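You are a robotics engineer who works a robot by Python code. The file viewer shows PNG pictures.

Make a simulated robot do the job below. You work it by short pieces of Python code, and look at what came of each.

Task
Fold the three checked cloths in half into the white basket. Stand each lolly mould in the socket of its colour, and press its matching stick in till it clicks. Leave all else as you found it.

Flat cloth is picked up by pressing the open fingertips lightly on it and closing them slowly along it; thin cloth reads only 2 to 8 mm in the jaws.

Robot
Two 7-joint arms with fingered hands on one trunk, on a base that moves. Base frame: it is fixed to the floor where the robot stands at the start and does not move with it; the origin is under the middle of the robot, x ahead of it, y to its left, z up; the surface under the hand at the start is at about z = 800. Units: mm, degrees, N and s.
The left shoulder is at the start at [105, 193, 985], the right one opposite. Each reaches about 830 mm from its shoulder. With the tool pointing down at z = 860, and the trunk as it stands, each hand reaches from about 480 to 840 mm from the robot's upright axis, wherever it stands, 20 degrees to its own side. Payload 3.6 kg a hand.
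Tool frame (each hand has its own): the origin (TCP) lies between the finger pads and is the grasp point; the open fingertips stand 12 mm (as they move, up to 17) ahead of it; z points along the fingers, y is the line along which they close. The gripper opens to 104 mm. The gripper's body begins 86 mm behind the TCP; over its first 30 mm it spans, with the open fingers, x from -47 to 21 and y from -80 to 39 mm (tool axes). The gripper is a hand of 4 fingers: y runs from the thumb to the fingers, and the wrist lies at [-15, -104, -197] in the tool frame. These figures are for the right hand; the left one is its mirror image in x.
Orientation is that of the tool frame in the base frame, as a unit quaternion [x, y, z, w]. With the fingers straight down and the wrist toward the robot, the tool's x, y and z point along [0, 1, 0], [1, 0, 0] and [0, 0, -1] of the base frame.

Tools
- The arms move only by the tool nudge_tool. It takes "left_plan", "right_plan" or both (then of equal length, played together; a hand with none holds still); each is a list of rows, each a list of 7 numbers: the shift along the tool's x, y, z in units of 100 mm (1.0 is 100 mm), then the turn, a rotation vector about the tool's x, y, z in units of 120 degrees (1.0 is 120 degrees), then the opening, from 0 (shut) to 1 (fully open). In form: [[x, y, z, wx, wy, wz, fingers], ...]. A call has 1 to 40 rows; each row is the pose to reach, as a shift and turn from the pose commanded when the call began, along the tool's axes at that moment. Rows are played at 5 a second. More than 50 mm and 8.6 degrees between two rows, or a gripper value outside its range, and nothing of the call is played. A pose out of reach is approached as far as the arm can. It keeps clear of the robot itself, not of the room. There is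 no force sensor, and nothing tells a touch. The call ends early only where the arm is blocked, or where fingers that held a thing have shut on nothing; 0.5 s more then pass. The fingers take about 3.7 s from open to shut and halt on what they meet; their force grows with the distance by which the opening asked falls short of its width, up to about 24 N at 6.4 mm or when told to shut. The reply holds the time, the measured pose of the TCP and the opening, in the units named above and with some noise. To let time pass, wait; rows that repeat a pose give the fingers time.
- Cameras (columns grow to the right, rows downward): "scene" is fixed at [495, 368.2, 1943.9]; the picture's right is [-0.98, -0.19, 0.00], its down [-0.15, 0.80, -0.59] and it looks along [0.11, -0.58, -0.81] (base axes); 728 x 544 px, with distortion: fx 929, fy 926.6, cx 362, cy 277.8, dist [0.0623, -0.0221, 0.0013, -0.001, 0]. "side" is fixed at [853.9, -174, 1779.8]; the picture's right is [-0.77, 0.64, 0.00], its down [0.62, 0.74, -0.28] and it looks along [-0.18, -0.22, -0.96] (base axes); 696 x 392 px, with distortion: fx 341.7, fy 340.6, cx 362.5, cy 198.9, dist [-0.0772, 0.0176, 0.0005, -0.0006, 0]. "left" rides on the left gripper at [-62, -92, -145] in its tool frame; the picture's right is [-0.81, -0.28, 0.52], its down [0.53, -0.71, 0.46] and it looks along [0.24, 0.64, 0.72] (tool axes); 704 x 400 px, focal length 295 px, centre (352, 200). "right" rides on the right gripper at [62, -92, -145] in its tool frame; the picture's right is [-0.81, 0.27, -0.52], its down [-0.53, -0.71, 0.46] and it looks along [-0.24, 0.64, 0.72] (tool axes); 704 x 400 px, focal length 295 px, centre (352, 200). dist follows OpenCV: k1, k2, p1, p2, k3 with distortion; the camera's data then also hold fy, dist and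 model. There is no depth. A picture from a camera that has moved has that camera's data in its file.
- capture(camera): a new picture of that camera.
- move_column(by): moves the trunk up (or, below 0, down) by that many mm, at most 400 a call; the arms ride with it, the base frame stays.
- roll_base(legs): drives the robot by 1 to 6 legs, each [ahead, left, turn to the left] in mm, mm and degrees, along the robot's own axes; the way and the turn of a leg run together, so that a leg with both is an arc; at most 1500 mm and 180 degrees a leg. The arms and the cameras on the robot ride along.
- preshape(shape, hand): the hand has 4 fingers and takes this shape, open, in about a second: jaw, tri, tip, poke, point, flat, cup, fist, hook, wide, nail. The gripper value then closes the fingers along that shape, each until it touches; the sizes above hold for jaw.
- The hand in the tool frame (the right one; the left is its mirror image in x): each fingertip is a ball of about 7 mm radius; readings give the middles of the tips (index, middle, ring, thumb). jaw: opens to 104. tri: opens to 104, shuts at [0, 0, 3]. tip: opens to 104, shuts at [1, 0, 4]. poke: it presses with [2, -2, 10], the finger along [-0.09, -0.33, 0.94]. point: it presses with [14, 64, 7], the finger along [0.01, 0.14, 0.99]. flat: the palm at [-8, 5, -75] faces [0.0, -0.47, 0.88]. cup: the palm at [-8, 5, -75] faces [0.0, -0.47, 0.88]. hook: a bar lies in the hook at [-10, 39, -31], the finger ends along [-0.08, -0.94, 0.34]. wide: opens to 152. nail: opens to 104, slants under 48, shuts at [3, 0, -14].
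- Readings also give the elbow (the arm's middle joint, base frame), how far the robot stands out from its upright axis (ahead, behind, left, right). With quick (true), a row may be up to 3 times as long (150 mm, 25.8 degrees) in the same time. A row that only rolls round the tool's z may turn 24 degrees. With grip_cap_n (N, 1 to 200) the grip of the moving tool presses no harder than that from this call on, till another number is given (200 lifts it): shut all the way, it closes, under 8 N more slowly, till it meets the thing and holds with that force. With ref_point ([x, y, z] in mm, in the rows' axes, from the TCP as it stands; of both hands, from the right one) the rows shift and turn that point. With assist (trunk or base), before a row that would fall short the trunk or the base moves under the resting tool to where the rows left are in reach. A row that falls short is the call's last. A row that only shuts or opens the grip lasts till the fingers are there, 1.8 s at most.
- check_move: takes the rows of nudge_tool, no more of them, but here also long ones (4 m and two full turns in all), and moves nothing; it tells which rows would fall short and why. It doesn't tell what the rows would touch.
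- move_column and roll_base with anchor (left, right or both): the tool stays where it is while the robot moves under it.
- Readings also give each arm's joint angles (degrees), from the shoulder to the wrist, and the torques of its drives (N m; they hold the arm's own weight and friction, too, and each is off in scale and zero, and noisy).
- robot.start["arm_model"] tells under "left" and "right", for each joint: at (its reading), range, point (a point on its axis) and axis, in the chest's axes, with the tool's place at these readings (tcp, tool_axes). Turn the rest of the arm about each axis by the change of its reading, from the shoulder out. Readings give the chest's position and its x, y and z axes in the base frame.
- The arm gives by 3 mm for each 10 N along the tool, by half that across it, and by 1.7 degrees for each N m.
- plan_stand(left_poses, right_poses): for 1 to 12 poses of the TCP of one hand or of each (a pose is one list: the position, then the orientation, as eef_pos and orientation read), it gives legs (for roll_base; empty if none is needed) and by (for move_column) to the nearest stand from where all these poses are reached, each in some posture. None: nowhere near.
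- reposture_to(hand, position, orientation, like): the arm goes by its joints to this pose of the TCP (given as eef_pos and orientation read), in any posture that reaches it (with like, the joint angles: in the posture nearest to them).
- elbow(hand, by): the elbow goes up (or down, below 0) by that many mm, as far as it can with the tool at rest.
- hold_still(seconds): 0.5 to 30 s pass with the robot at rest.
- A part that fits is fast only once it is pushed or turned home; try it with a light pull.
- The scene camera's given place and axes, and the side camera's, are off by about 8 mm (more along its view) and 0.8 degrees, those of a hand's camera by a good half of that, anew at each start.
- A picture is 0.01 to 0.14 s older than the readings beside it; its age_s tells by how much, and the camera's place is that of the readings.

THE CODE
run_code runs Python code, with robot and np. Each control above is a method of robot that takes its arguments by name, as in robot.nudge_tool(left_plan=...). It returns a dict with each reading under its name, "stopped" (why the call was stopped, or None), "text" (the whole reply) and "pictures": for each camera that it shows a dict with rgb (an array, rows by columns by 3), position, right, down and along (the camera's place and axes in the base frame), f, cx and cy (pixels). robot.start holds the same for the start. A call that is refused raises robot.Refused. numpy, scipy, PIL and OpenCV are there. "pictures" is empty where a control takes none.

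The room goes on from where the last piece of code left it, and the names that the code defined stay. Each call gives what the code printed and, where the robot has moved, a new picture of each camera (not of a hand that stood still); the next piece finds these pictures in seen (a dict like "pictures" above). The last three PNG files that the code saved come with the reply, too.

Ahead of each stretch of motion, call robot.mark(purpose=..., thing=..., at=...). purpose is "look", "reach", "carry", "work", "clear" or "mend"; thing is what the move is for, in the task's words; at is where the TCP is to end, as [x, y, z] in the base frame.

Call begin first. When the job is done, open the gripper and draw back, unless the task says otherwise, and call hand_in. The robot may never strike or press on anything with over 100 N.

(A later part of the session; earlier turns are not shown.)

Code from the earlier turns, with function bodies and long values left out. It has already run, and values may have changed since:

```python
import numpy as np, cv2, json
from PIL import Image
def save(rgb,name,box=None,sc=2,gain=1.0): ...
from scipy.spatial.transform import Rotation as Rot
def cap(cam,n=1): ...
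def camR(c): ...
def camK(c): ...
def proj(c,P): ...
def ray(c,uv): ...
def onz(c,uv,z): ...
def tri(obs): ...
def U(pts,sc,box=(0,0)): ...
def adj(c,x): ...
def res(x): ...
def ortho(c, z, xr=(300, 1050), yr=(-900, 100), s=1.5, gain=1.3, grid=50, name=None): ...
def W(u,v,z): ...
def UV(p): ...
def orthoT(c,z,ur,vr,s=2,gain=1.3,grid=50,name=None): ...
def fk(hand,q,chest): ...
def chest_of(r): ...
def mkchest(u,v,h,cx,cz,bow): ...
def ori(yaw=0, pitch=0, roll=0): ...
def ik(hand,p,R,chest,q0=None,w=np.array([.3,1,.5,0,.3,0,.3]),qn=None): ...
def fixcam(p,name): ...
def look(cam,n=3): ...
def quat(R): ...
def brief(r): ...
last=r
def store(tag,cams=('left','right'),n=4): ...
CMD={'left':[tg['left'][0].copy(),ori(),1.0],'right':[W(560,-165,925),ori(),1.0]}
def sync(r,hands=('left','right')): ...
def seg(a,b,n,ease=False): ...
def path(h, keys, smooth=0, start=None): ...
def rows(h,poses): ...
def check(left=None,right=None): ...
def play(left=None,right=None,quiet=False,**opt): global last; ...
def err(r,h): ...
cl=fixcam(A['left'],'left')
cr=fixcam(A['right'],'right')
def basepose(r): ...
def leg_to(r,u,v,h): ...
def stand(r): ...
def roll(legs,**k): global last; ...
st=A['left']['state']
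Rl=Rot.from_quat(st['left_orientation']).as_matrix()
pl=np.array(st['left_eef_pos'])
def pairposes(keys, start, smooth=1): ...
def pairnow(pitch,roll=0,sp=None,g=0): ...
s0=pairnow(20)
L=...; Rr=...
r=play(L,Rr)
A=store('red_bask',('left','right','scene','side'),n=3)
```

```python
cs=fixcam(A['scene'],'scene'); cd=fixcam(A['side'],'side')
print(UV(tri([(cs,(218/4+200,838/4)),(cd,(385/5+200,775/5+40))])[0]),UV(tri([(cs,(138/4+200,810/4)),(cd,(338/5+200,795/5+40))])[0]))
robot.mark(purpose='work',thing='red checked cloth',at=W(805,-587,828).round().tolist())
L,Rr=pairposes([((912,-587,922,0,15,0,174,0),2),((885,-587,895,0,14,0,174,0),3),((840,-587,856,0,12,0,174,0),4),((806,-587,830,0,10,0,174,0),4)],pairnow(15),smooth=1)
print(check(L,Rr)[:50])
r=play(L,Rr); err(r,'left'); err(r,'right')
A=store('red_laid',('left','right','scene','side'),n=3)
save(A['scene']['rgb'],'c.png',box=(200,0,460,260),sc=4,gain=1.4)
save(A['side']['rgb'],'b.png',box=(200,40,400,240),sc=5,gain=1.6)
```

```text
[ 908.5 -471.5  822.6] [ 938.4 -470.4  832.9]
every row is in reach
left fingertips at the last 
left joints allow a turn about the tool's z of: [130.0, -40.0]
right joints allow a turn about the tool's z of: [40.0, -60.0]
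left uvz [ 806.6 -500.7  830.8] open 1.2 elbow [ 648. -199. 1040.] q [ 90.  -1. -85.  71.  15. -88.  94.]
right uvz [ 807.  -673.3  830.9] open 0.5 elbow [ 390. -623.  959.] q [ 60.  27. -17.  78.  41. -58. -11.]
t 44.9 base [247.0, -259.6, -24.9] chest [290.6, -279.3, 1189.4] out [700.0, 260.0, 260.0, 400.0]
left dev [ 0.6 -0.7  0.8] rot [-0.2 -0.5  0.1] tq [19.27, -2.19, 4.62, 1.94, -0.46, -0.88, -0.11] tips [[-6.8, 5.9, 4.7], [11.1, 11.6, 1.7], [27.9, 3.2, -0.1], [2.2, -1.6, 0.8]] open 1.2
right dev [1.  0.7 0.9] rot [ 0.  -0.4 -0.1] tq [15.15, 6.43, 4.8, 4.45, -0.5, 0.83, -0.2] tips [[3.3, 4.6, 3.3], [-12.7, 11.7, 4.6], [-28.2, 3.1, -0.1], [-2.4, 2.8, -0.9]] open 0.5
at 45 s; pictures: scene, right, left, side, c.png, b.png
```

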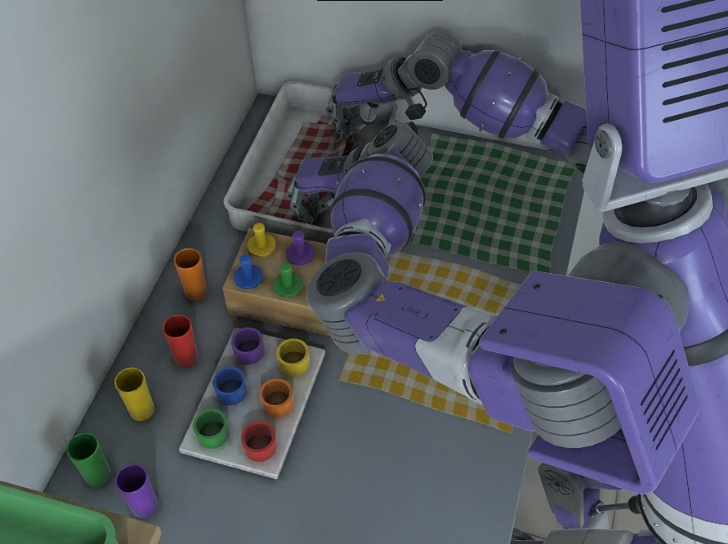

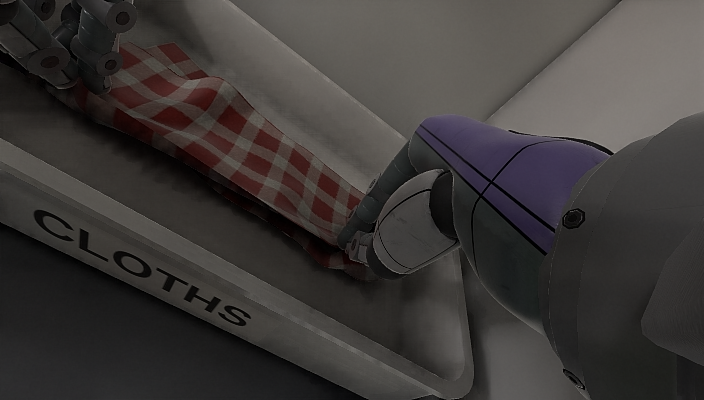

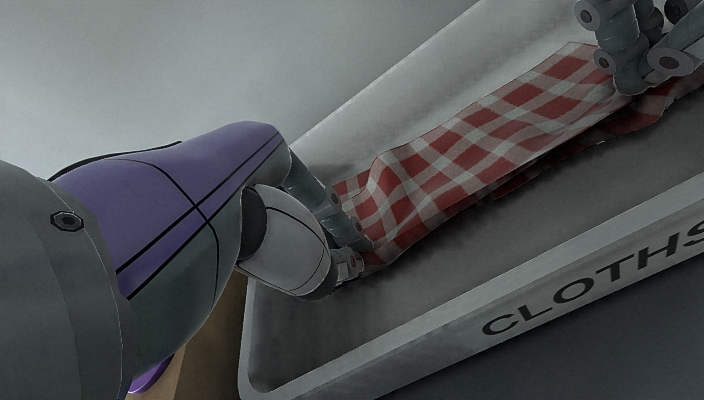

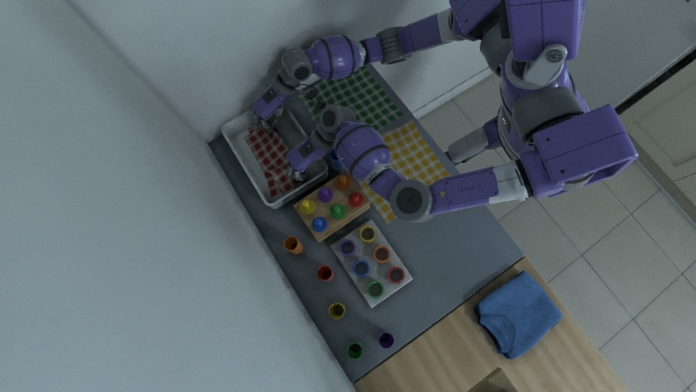

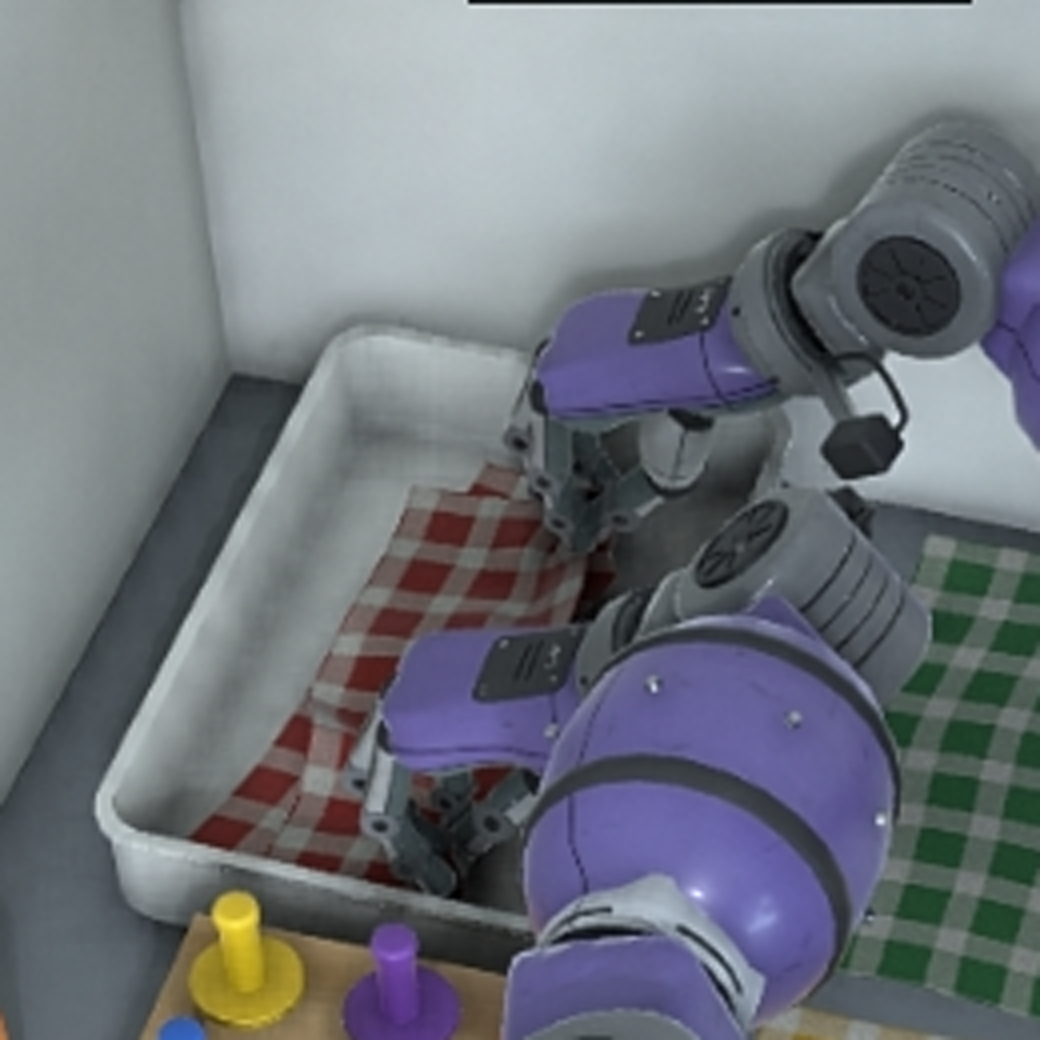

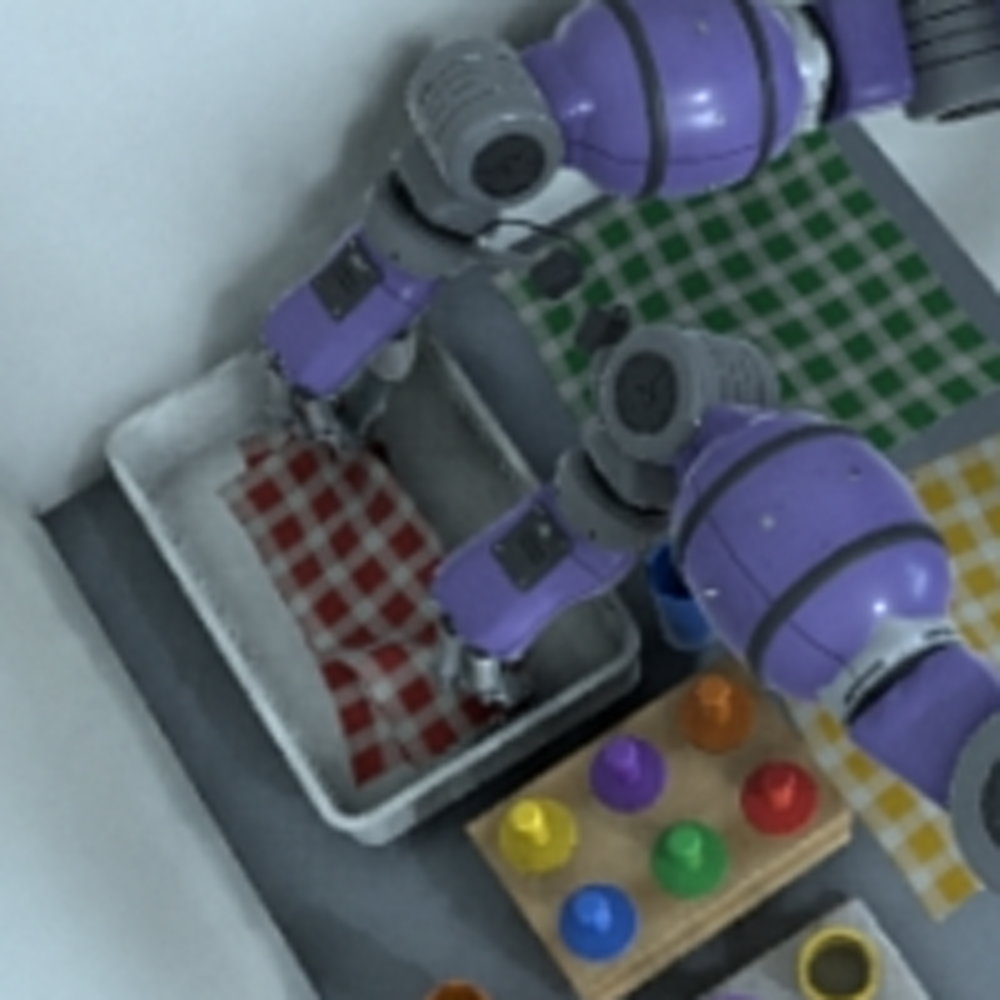

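```python
robot.mark(purpose='clear',thing='red checked cloth',at=W(790,-587,930).round().tolist())
L,Rr=pairposes([((806,-587,830,0,10,0,174,0.26),1),((804,-587,845,0,10,0,174,0.28),2),((795,-585,930,0,10,0,176,0.4),5)],pairnow(10),smooth=0)
r=play(L,Rr); err(r,'left'); err(r,'right')
A=store('red_rel',('left','right','scene','side'),n=3)
save(A['left']['rgb'],'a.png',box=(260,0,704,400),sc=3,gain=2)
save(A['right']['rgb'],'b.png',box=(0,0,444,400),sc=3,gain=3)
ims=[orthoT(fixcam(A[c],c),808,(730,960),(-760,-420),s=2.2,gain=g) for c,g in(('left',2),('right',3),('scene',1.5),('side',1.7))]
Image.fromarray(np.vstack([np.hstack(ims[:2]),np.hstack(ims[2:])])).save('c.png')
```

```text
left joints allow a turn about the tool's z of: [150.0, -60.0]
right joints allow a turn about the tool's z of: [40.0, -80.0]
left uvz [ 795.  -496.9  930.6] open 40.8 elbow [ 669. -193. 1080.] q [  97.    1.  -79.   82.   21. -100.   90.]
right uvz [ 794.9 -673.   930.2] open 42.5 elbow [ 398. -647.  986.] q [ 66.  31. -15.  89.  43. -72.  -4.]
t 47.6 base [247.0, -259.6, -24.9] chest [290.7, -279.3, 1189.6] out [700.0, 260.0, 260.0, 420.0]
left dev [-0.   0.1  0.6] rot [-0.2  0.1  0.1] tq [21.76, -2.49, 5.45, 2.24, -0.52, -0.2, 0.09] tips [[-6.0, 28.4, 4.6], [10.9, 27.3, 3.8], [27.3, 28.0, 1.1], [-0.2, -28.0, 3.6]] open 40.8
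right dev [-0.1  0.   0.2] rot [-0.2  0.1 -0.2] tq [15.87, 4.78, 4.4, 4.77, 0.13, 0.94, -0.04] tips [[6.4, 28.4, 4.2], [-10.9, 27.1, 3.1], [-27.9, 28.8, 1.0], [-0.3, -29.2, 2.9]] open 42.5
at 48 s; pictures: scene, right, left, side, a.png, b.png, c.png
```

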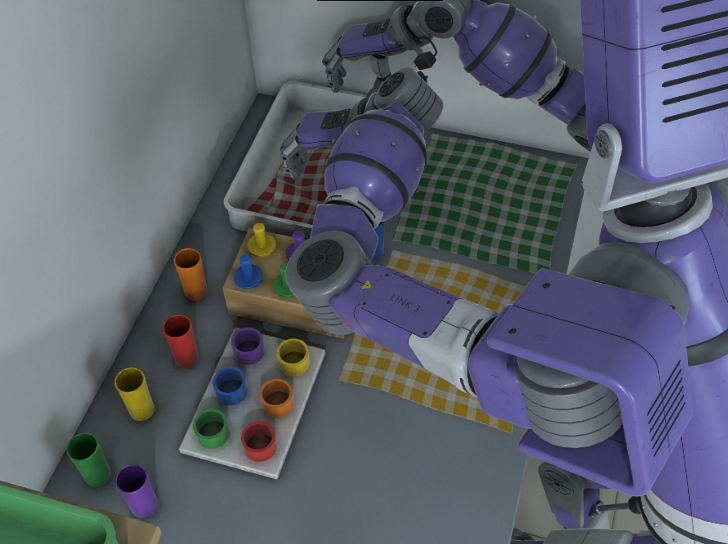

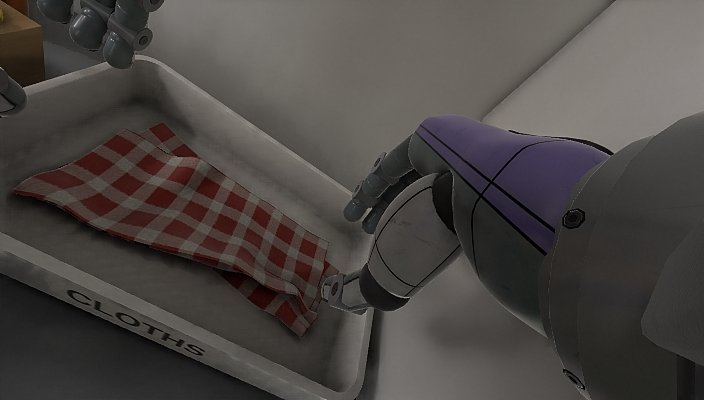

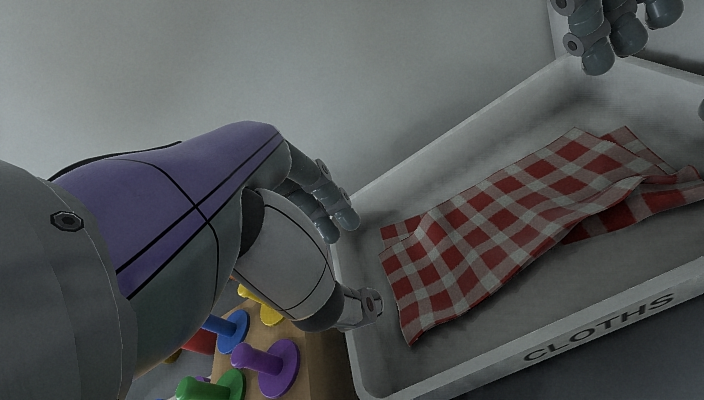

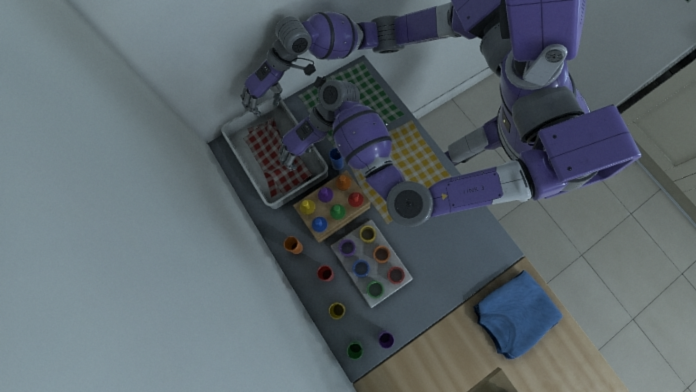

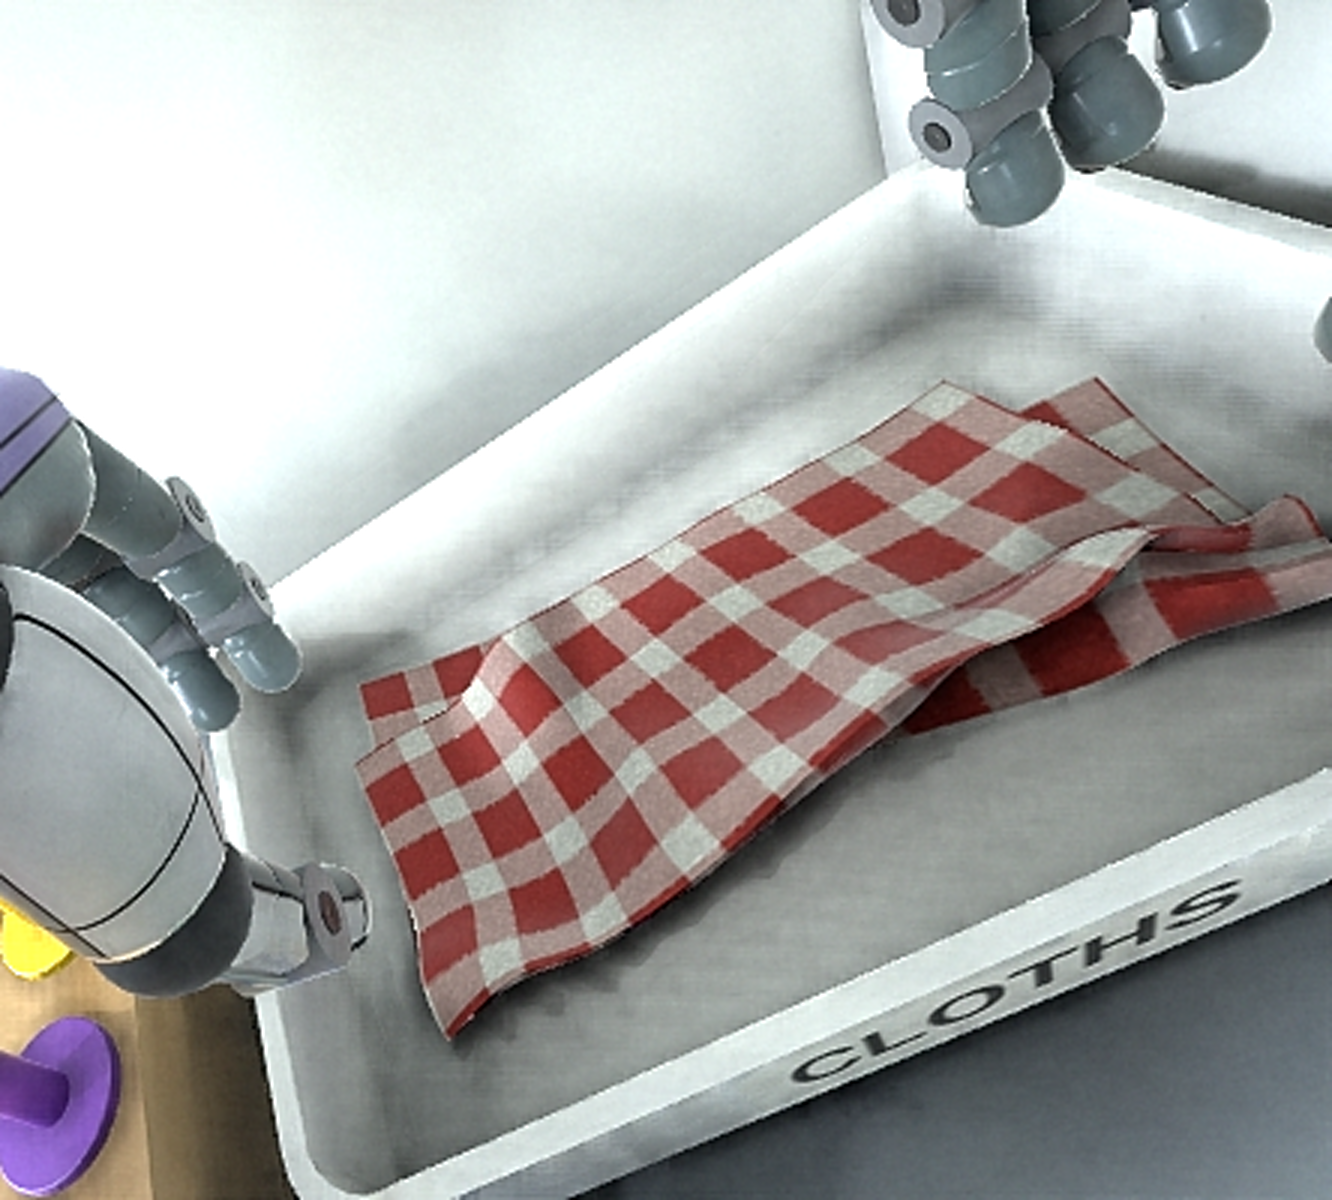

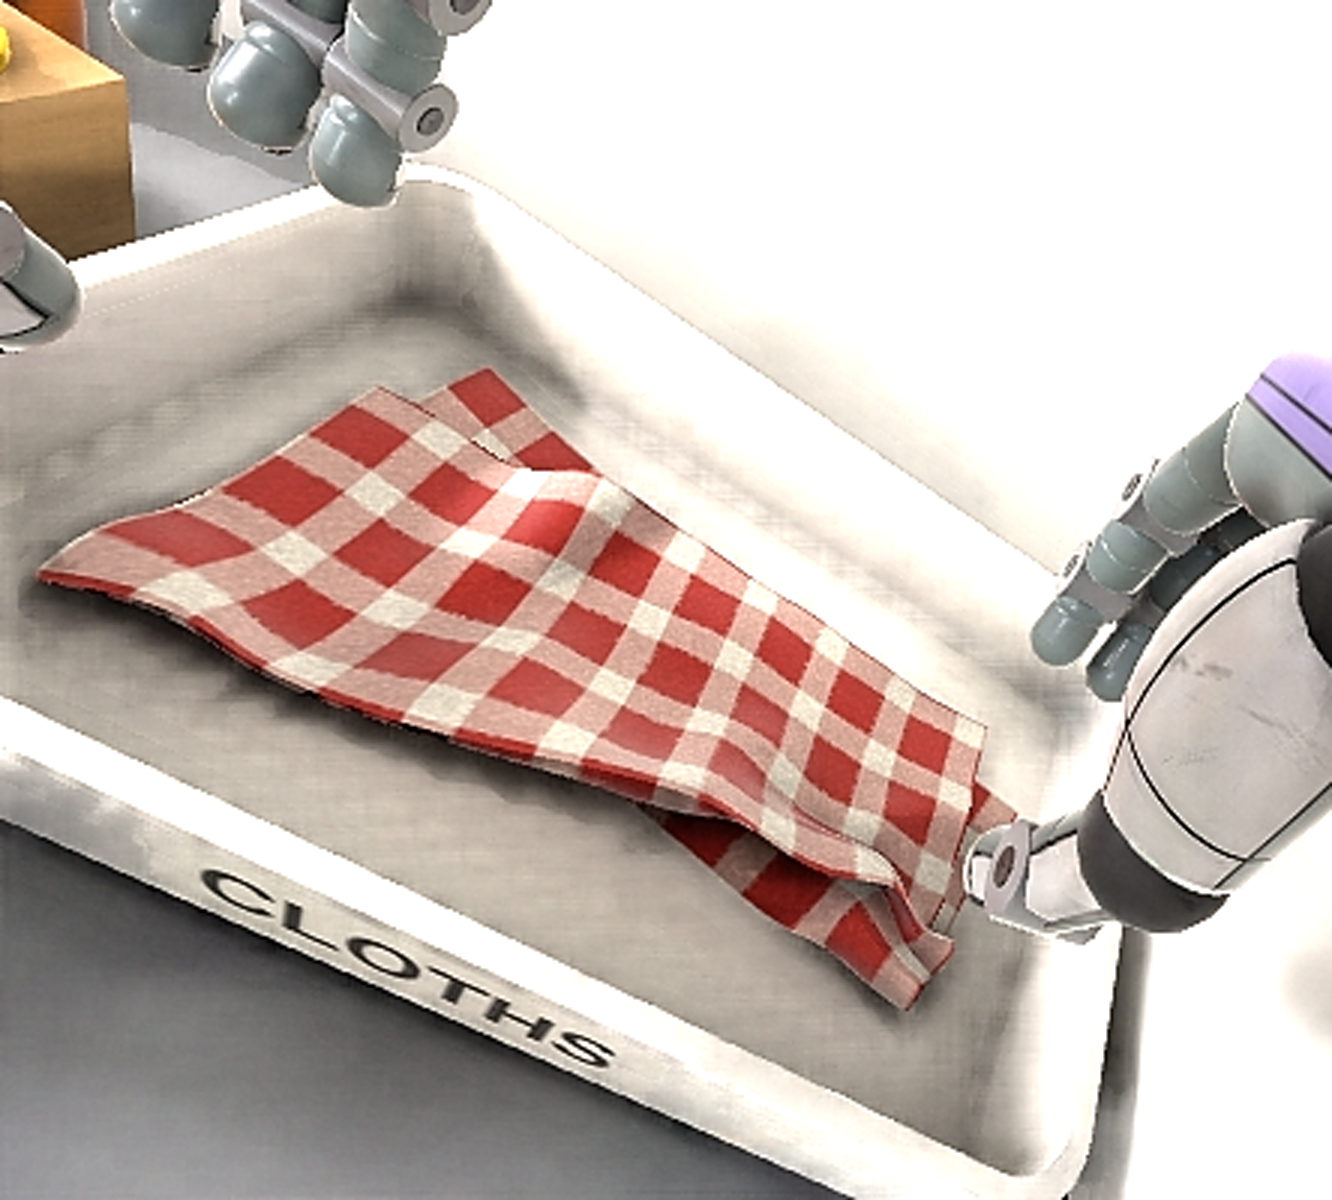

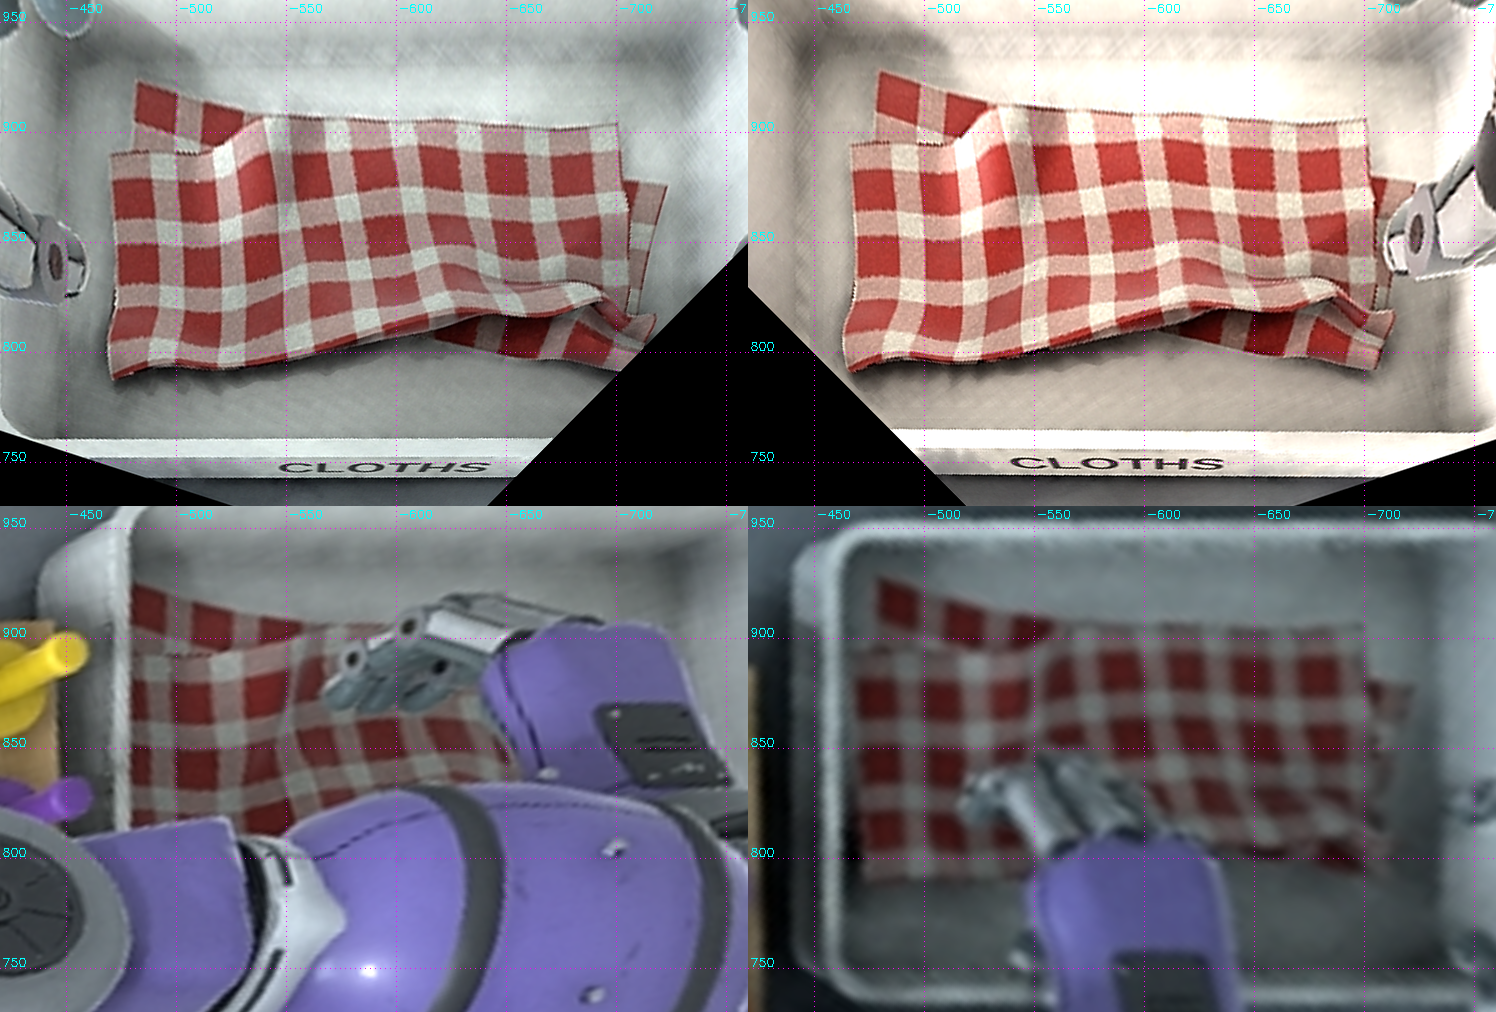

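```python
robot.mark(purpose='reach',thing='yellow checked cloth',at=W(574,-342,812).round().tolist())
r=roll([leg_to(last,50,-130,-19.3)])
B=store('yel0',('scene','side'),n=3)
ims=[orthoT(fixcam(B[c],c),801.5,(410,710),(-490,-190),s=2.5,gain=g) for c,g in(('scene',1.3),('side',1.7))]
Image.fromarray(np.hstack(ims)).save('c.png')
```

```text
left uvz [ 571.3 -392.4  930.6] open 40.8 elbow [ 446.  -89. 1080.] q [  97.    1.  -79.   82.   21. -100.   90.]
right uvz [ 570.8 -568.5  930.5] open 42.5 elbow [ 174. -542.  986.] q [ 66.  31. -15.  89.  43. -72.  -4.]
t 49.8 base [36.1, -135.7, -25.0] chest [78.9, -152.3, 1189.7] out [700.0, 260.0, 260.0, 420.0]
stand [  49.1 -131.6  -19.4]
at 50 s; pictures: scene, right, left, side, c.png
```

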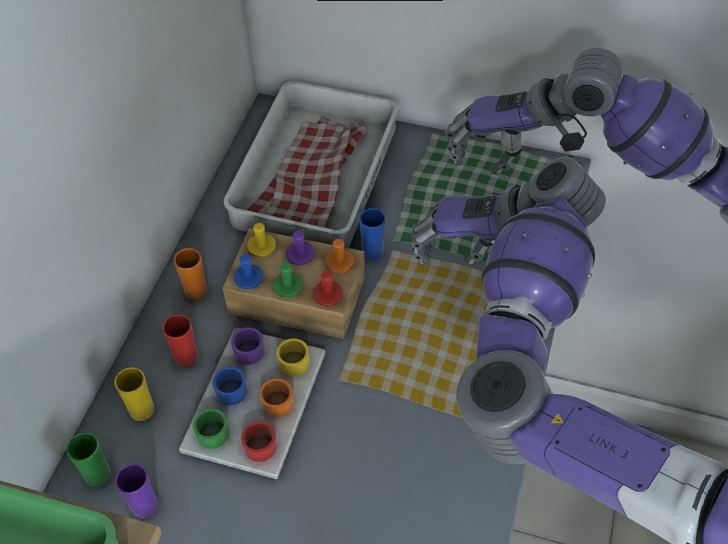

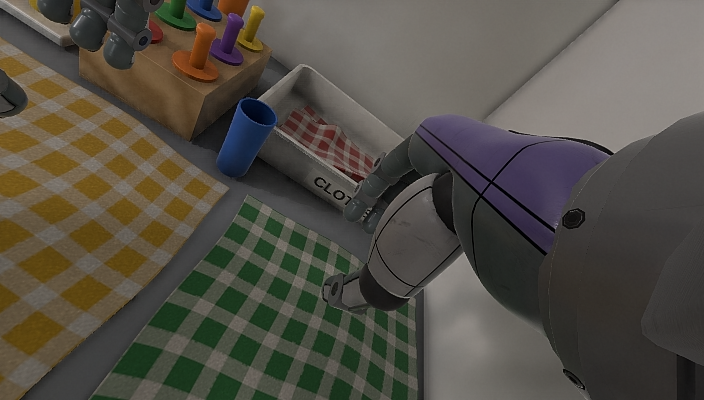

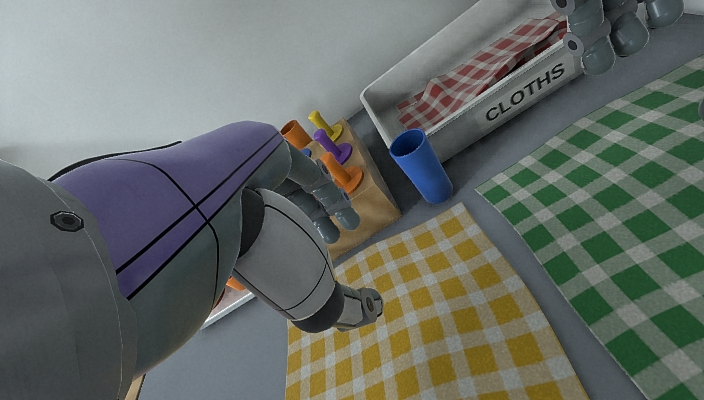

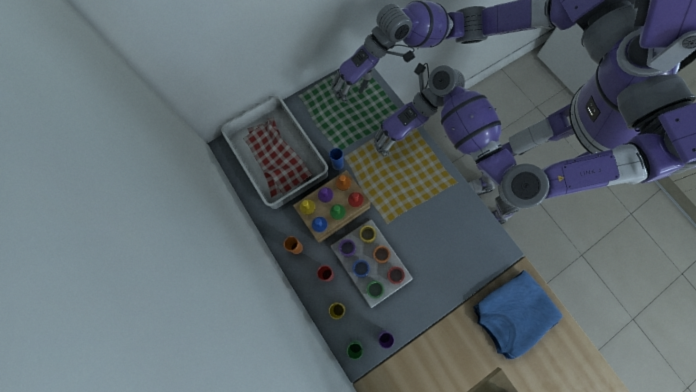

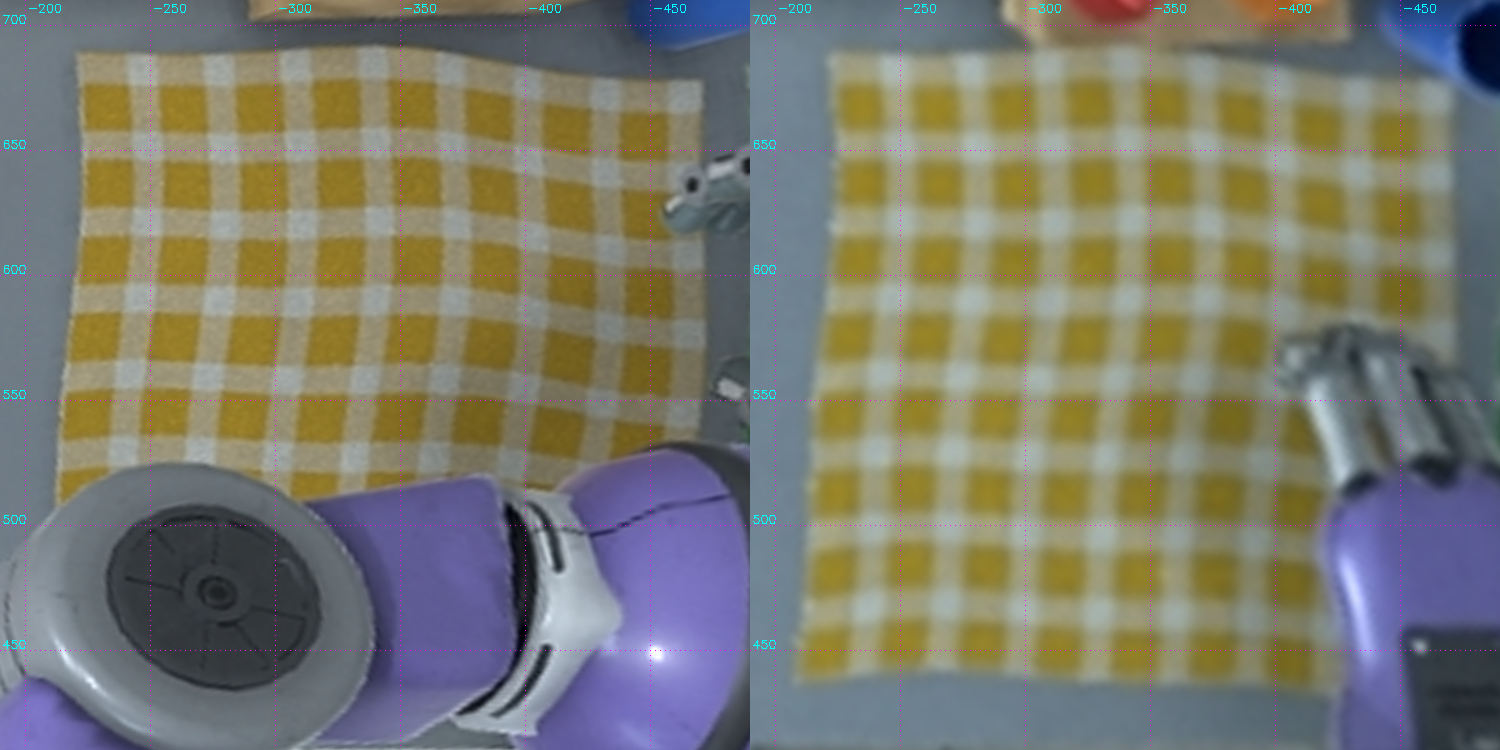

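```python
CMD['left'][2]=CMD['right'][2]=0.42
o=ori(-3)
L=path('left',[((579,-250,860),o,0.42,7),((579.5,-246,820),o,None,3),((579.5,-246,811),o,None,3)],smooth=1)
Rr=path('right',[((570,-443,860),o,0.42,7),((570,-441,820),o,None,3),((570,-441,811),o,None,3)],smooth=1)
print(check(L,Rr)[:60])
r=play(L,Rr); err(r,'left'); err(r,'right')
A=store('yel_down',('left','right'),n=3)
ims=[orthoT(fixcam(A[c],c),801.5,(410,710),(-490,-190),s=2.5,gain=g) for c,g in(('left',1.6),('right',2.2))]
Image.fromarray(np.hstack(ims)).save('c.png')
```

```text
every row is in reach
left fingertips at the last pose, as n
left joints allow a turn about the tool's z of: [160.0, -110.0]
right joints allow a turn about the tool's z of: [60.0, -90.0]
left uvz [ 579.5 -246.1  812.9] open 43.4 elbow [ 444.   61. 1024.] q [ 83.  27. -78. 100.  23. -88.  87.]
right uvz [ 570.  -440.3  812.9] open 44.4 elbow [ 185. -475.  939.] q [ 59.  19. -28.  90.  24. -72.  11.]
t 52.8 base [35.7, -135.5, -25.0] chest [78.4, -152.1, 1189.9] out [660.0, 260.0, 380.0, 350.0]
left dev [ 0.  -0.1  1.9] rot [ 0.1 -0.2  0.3] tq [16.41, 0.13, 4.38, 2.59, -0.14, -0.1, 0.1] tips [[-5.8, 28.2, 4.9], [10.8, 28.7, 3.8], [28.2, 29.4, 0.5], [-0.1, -30.2, 2.8]] open 43.4
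right dev [-0.   0.7  1.9] rot [ 0.  -0.3 -0.2] tq [13.11, 0.85, 2.85, 4.26, 0.01, 0.26, -0.02] tips [[5.7, 29.2, 3.6], [-10.6, 28.7, 3.0], [-28.4, 30.1, 1.0], [-0.4, -29.8, 3.4]] open 44.4
at 53 s; pictures: scene, right, left, side, c.png
```

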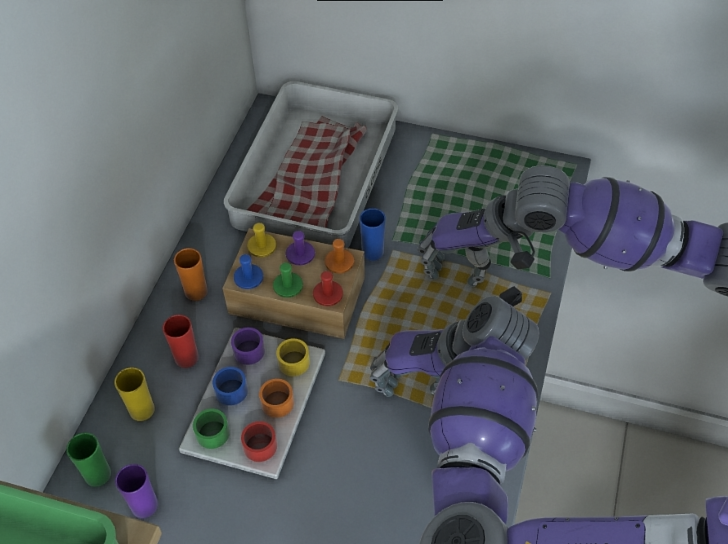

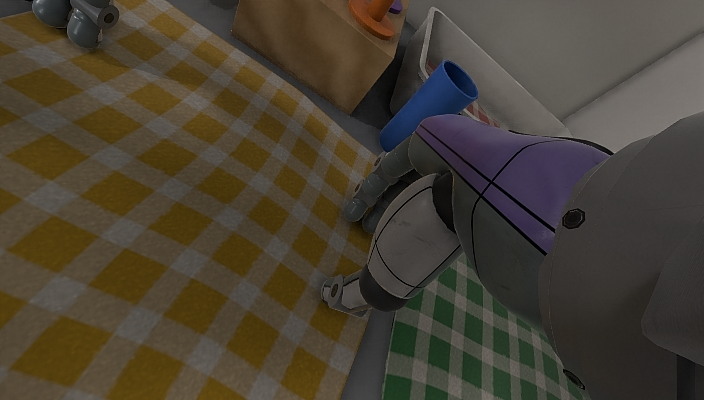

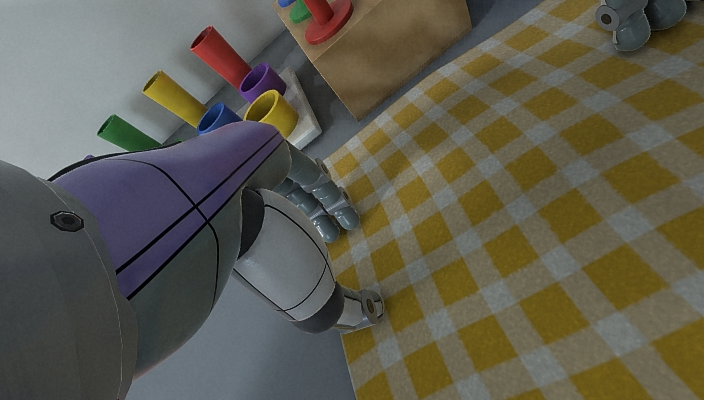

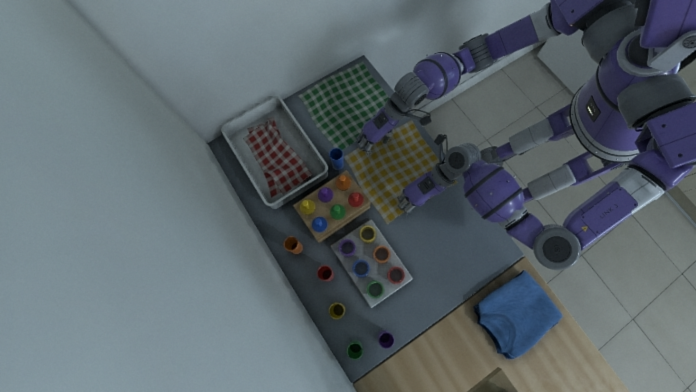

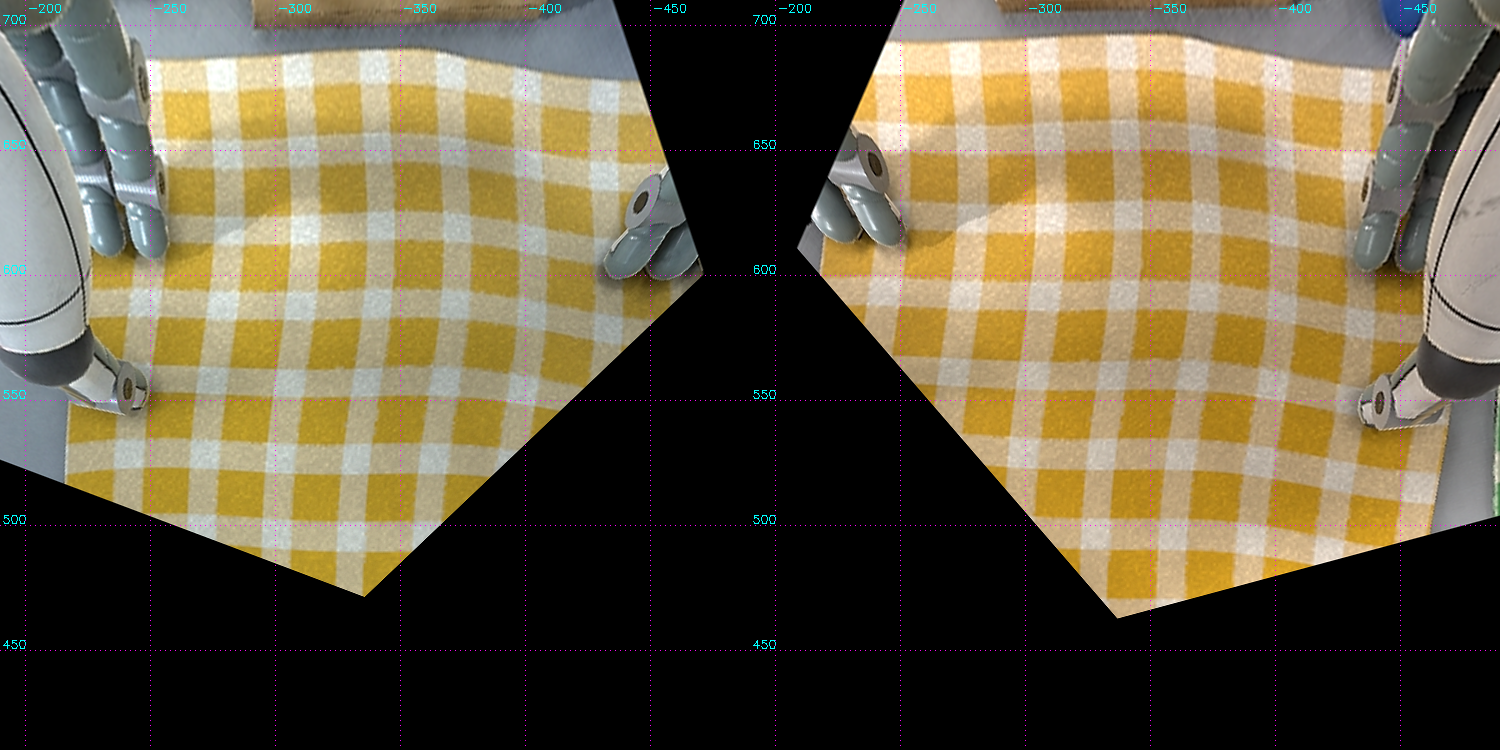

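```python
robot.mark(purpose='work',thing='yellow checked cloth',at=W(575,-343,811).round().tolist())
L=path('left',[(None,None,0.0,1),(None,None,0.0,1)]); Rr=path('right',[(None,None,0.0,1),(None,None,0.0,1)])
r=play(L,Rr); err(r,'left'); err(r,'right')
A=store('yel_pinch',('left','right'),n=3)
save(A['left']['rgb'],'a.png',box=(260,0,704,400),sc=3,gain=1.8)
save(A['right']['rgb'],'b.png',box=(0,0,444,400),sc=3,gain=2.5)
```

```text
left joints allow a turn about the tool's z of: [160.0, -110.0]
right joints allow a turn about the tool's z of: [60.0, -90.0]
left uvz [ 579.2 -246.   812.1] open 9.1 elbow [ 444.   60. 1024.] q [ 83.  27. -78. 100.  23. -88.  87.]
right uvz [ 569.3 -440.   812. ] open 0.5 elbow [ 185. -475.  939.] q [ 59.  19. -28.  90.  24. -72.  11.]
t 55.7 base [35.7, -135.5, -25.0] chest [78.4, -152.0, 1189.8] out [650.0, 260.0, 380.0, 350.0]
left dev [-0.3 -0.   1.1] rot [ 0.1 -0.1  0.3] tq [17.38, 1.26, 4.68, 2.58, -0.2, -0.24, 0.14] tips [[-5.2, 13.9, 3.9], [10.1, 11.9, 3.3], [28.2, 9.7, -0.1], [-0.7, -1.1, 0.2]] open 9.1
right dev [-0.7  1.   1. ] rot [ 0.1 -0.1 -0. ] tq [14.0, 2.26, 3.72, 4.52, -0.39, 0.58, -0.08] tips [[5.7, -0.3, 3.2], [-9.5, 0.9, 0.7], [-27.9, 0.2, -0.6], [0.6, -12.1, 1.6]] open 0.5
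at 56 s; pictures: scene, right, left, side, a.png, b.png
```

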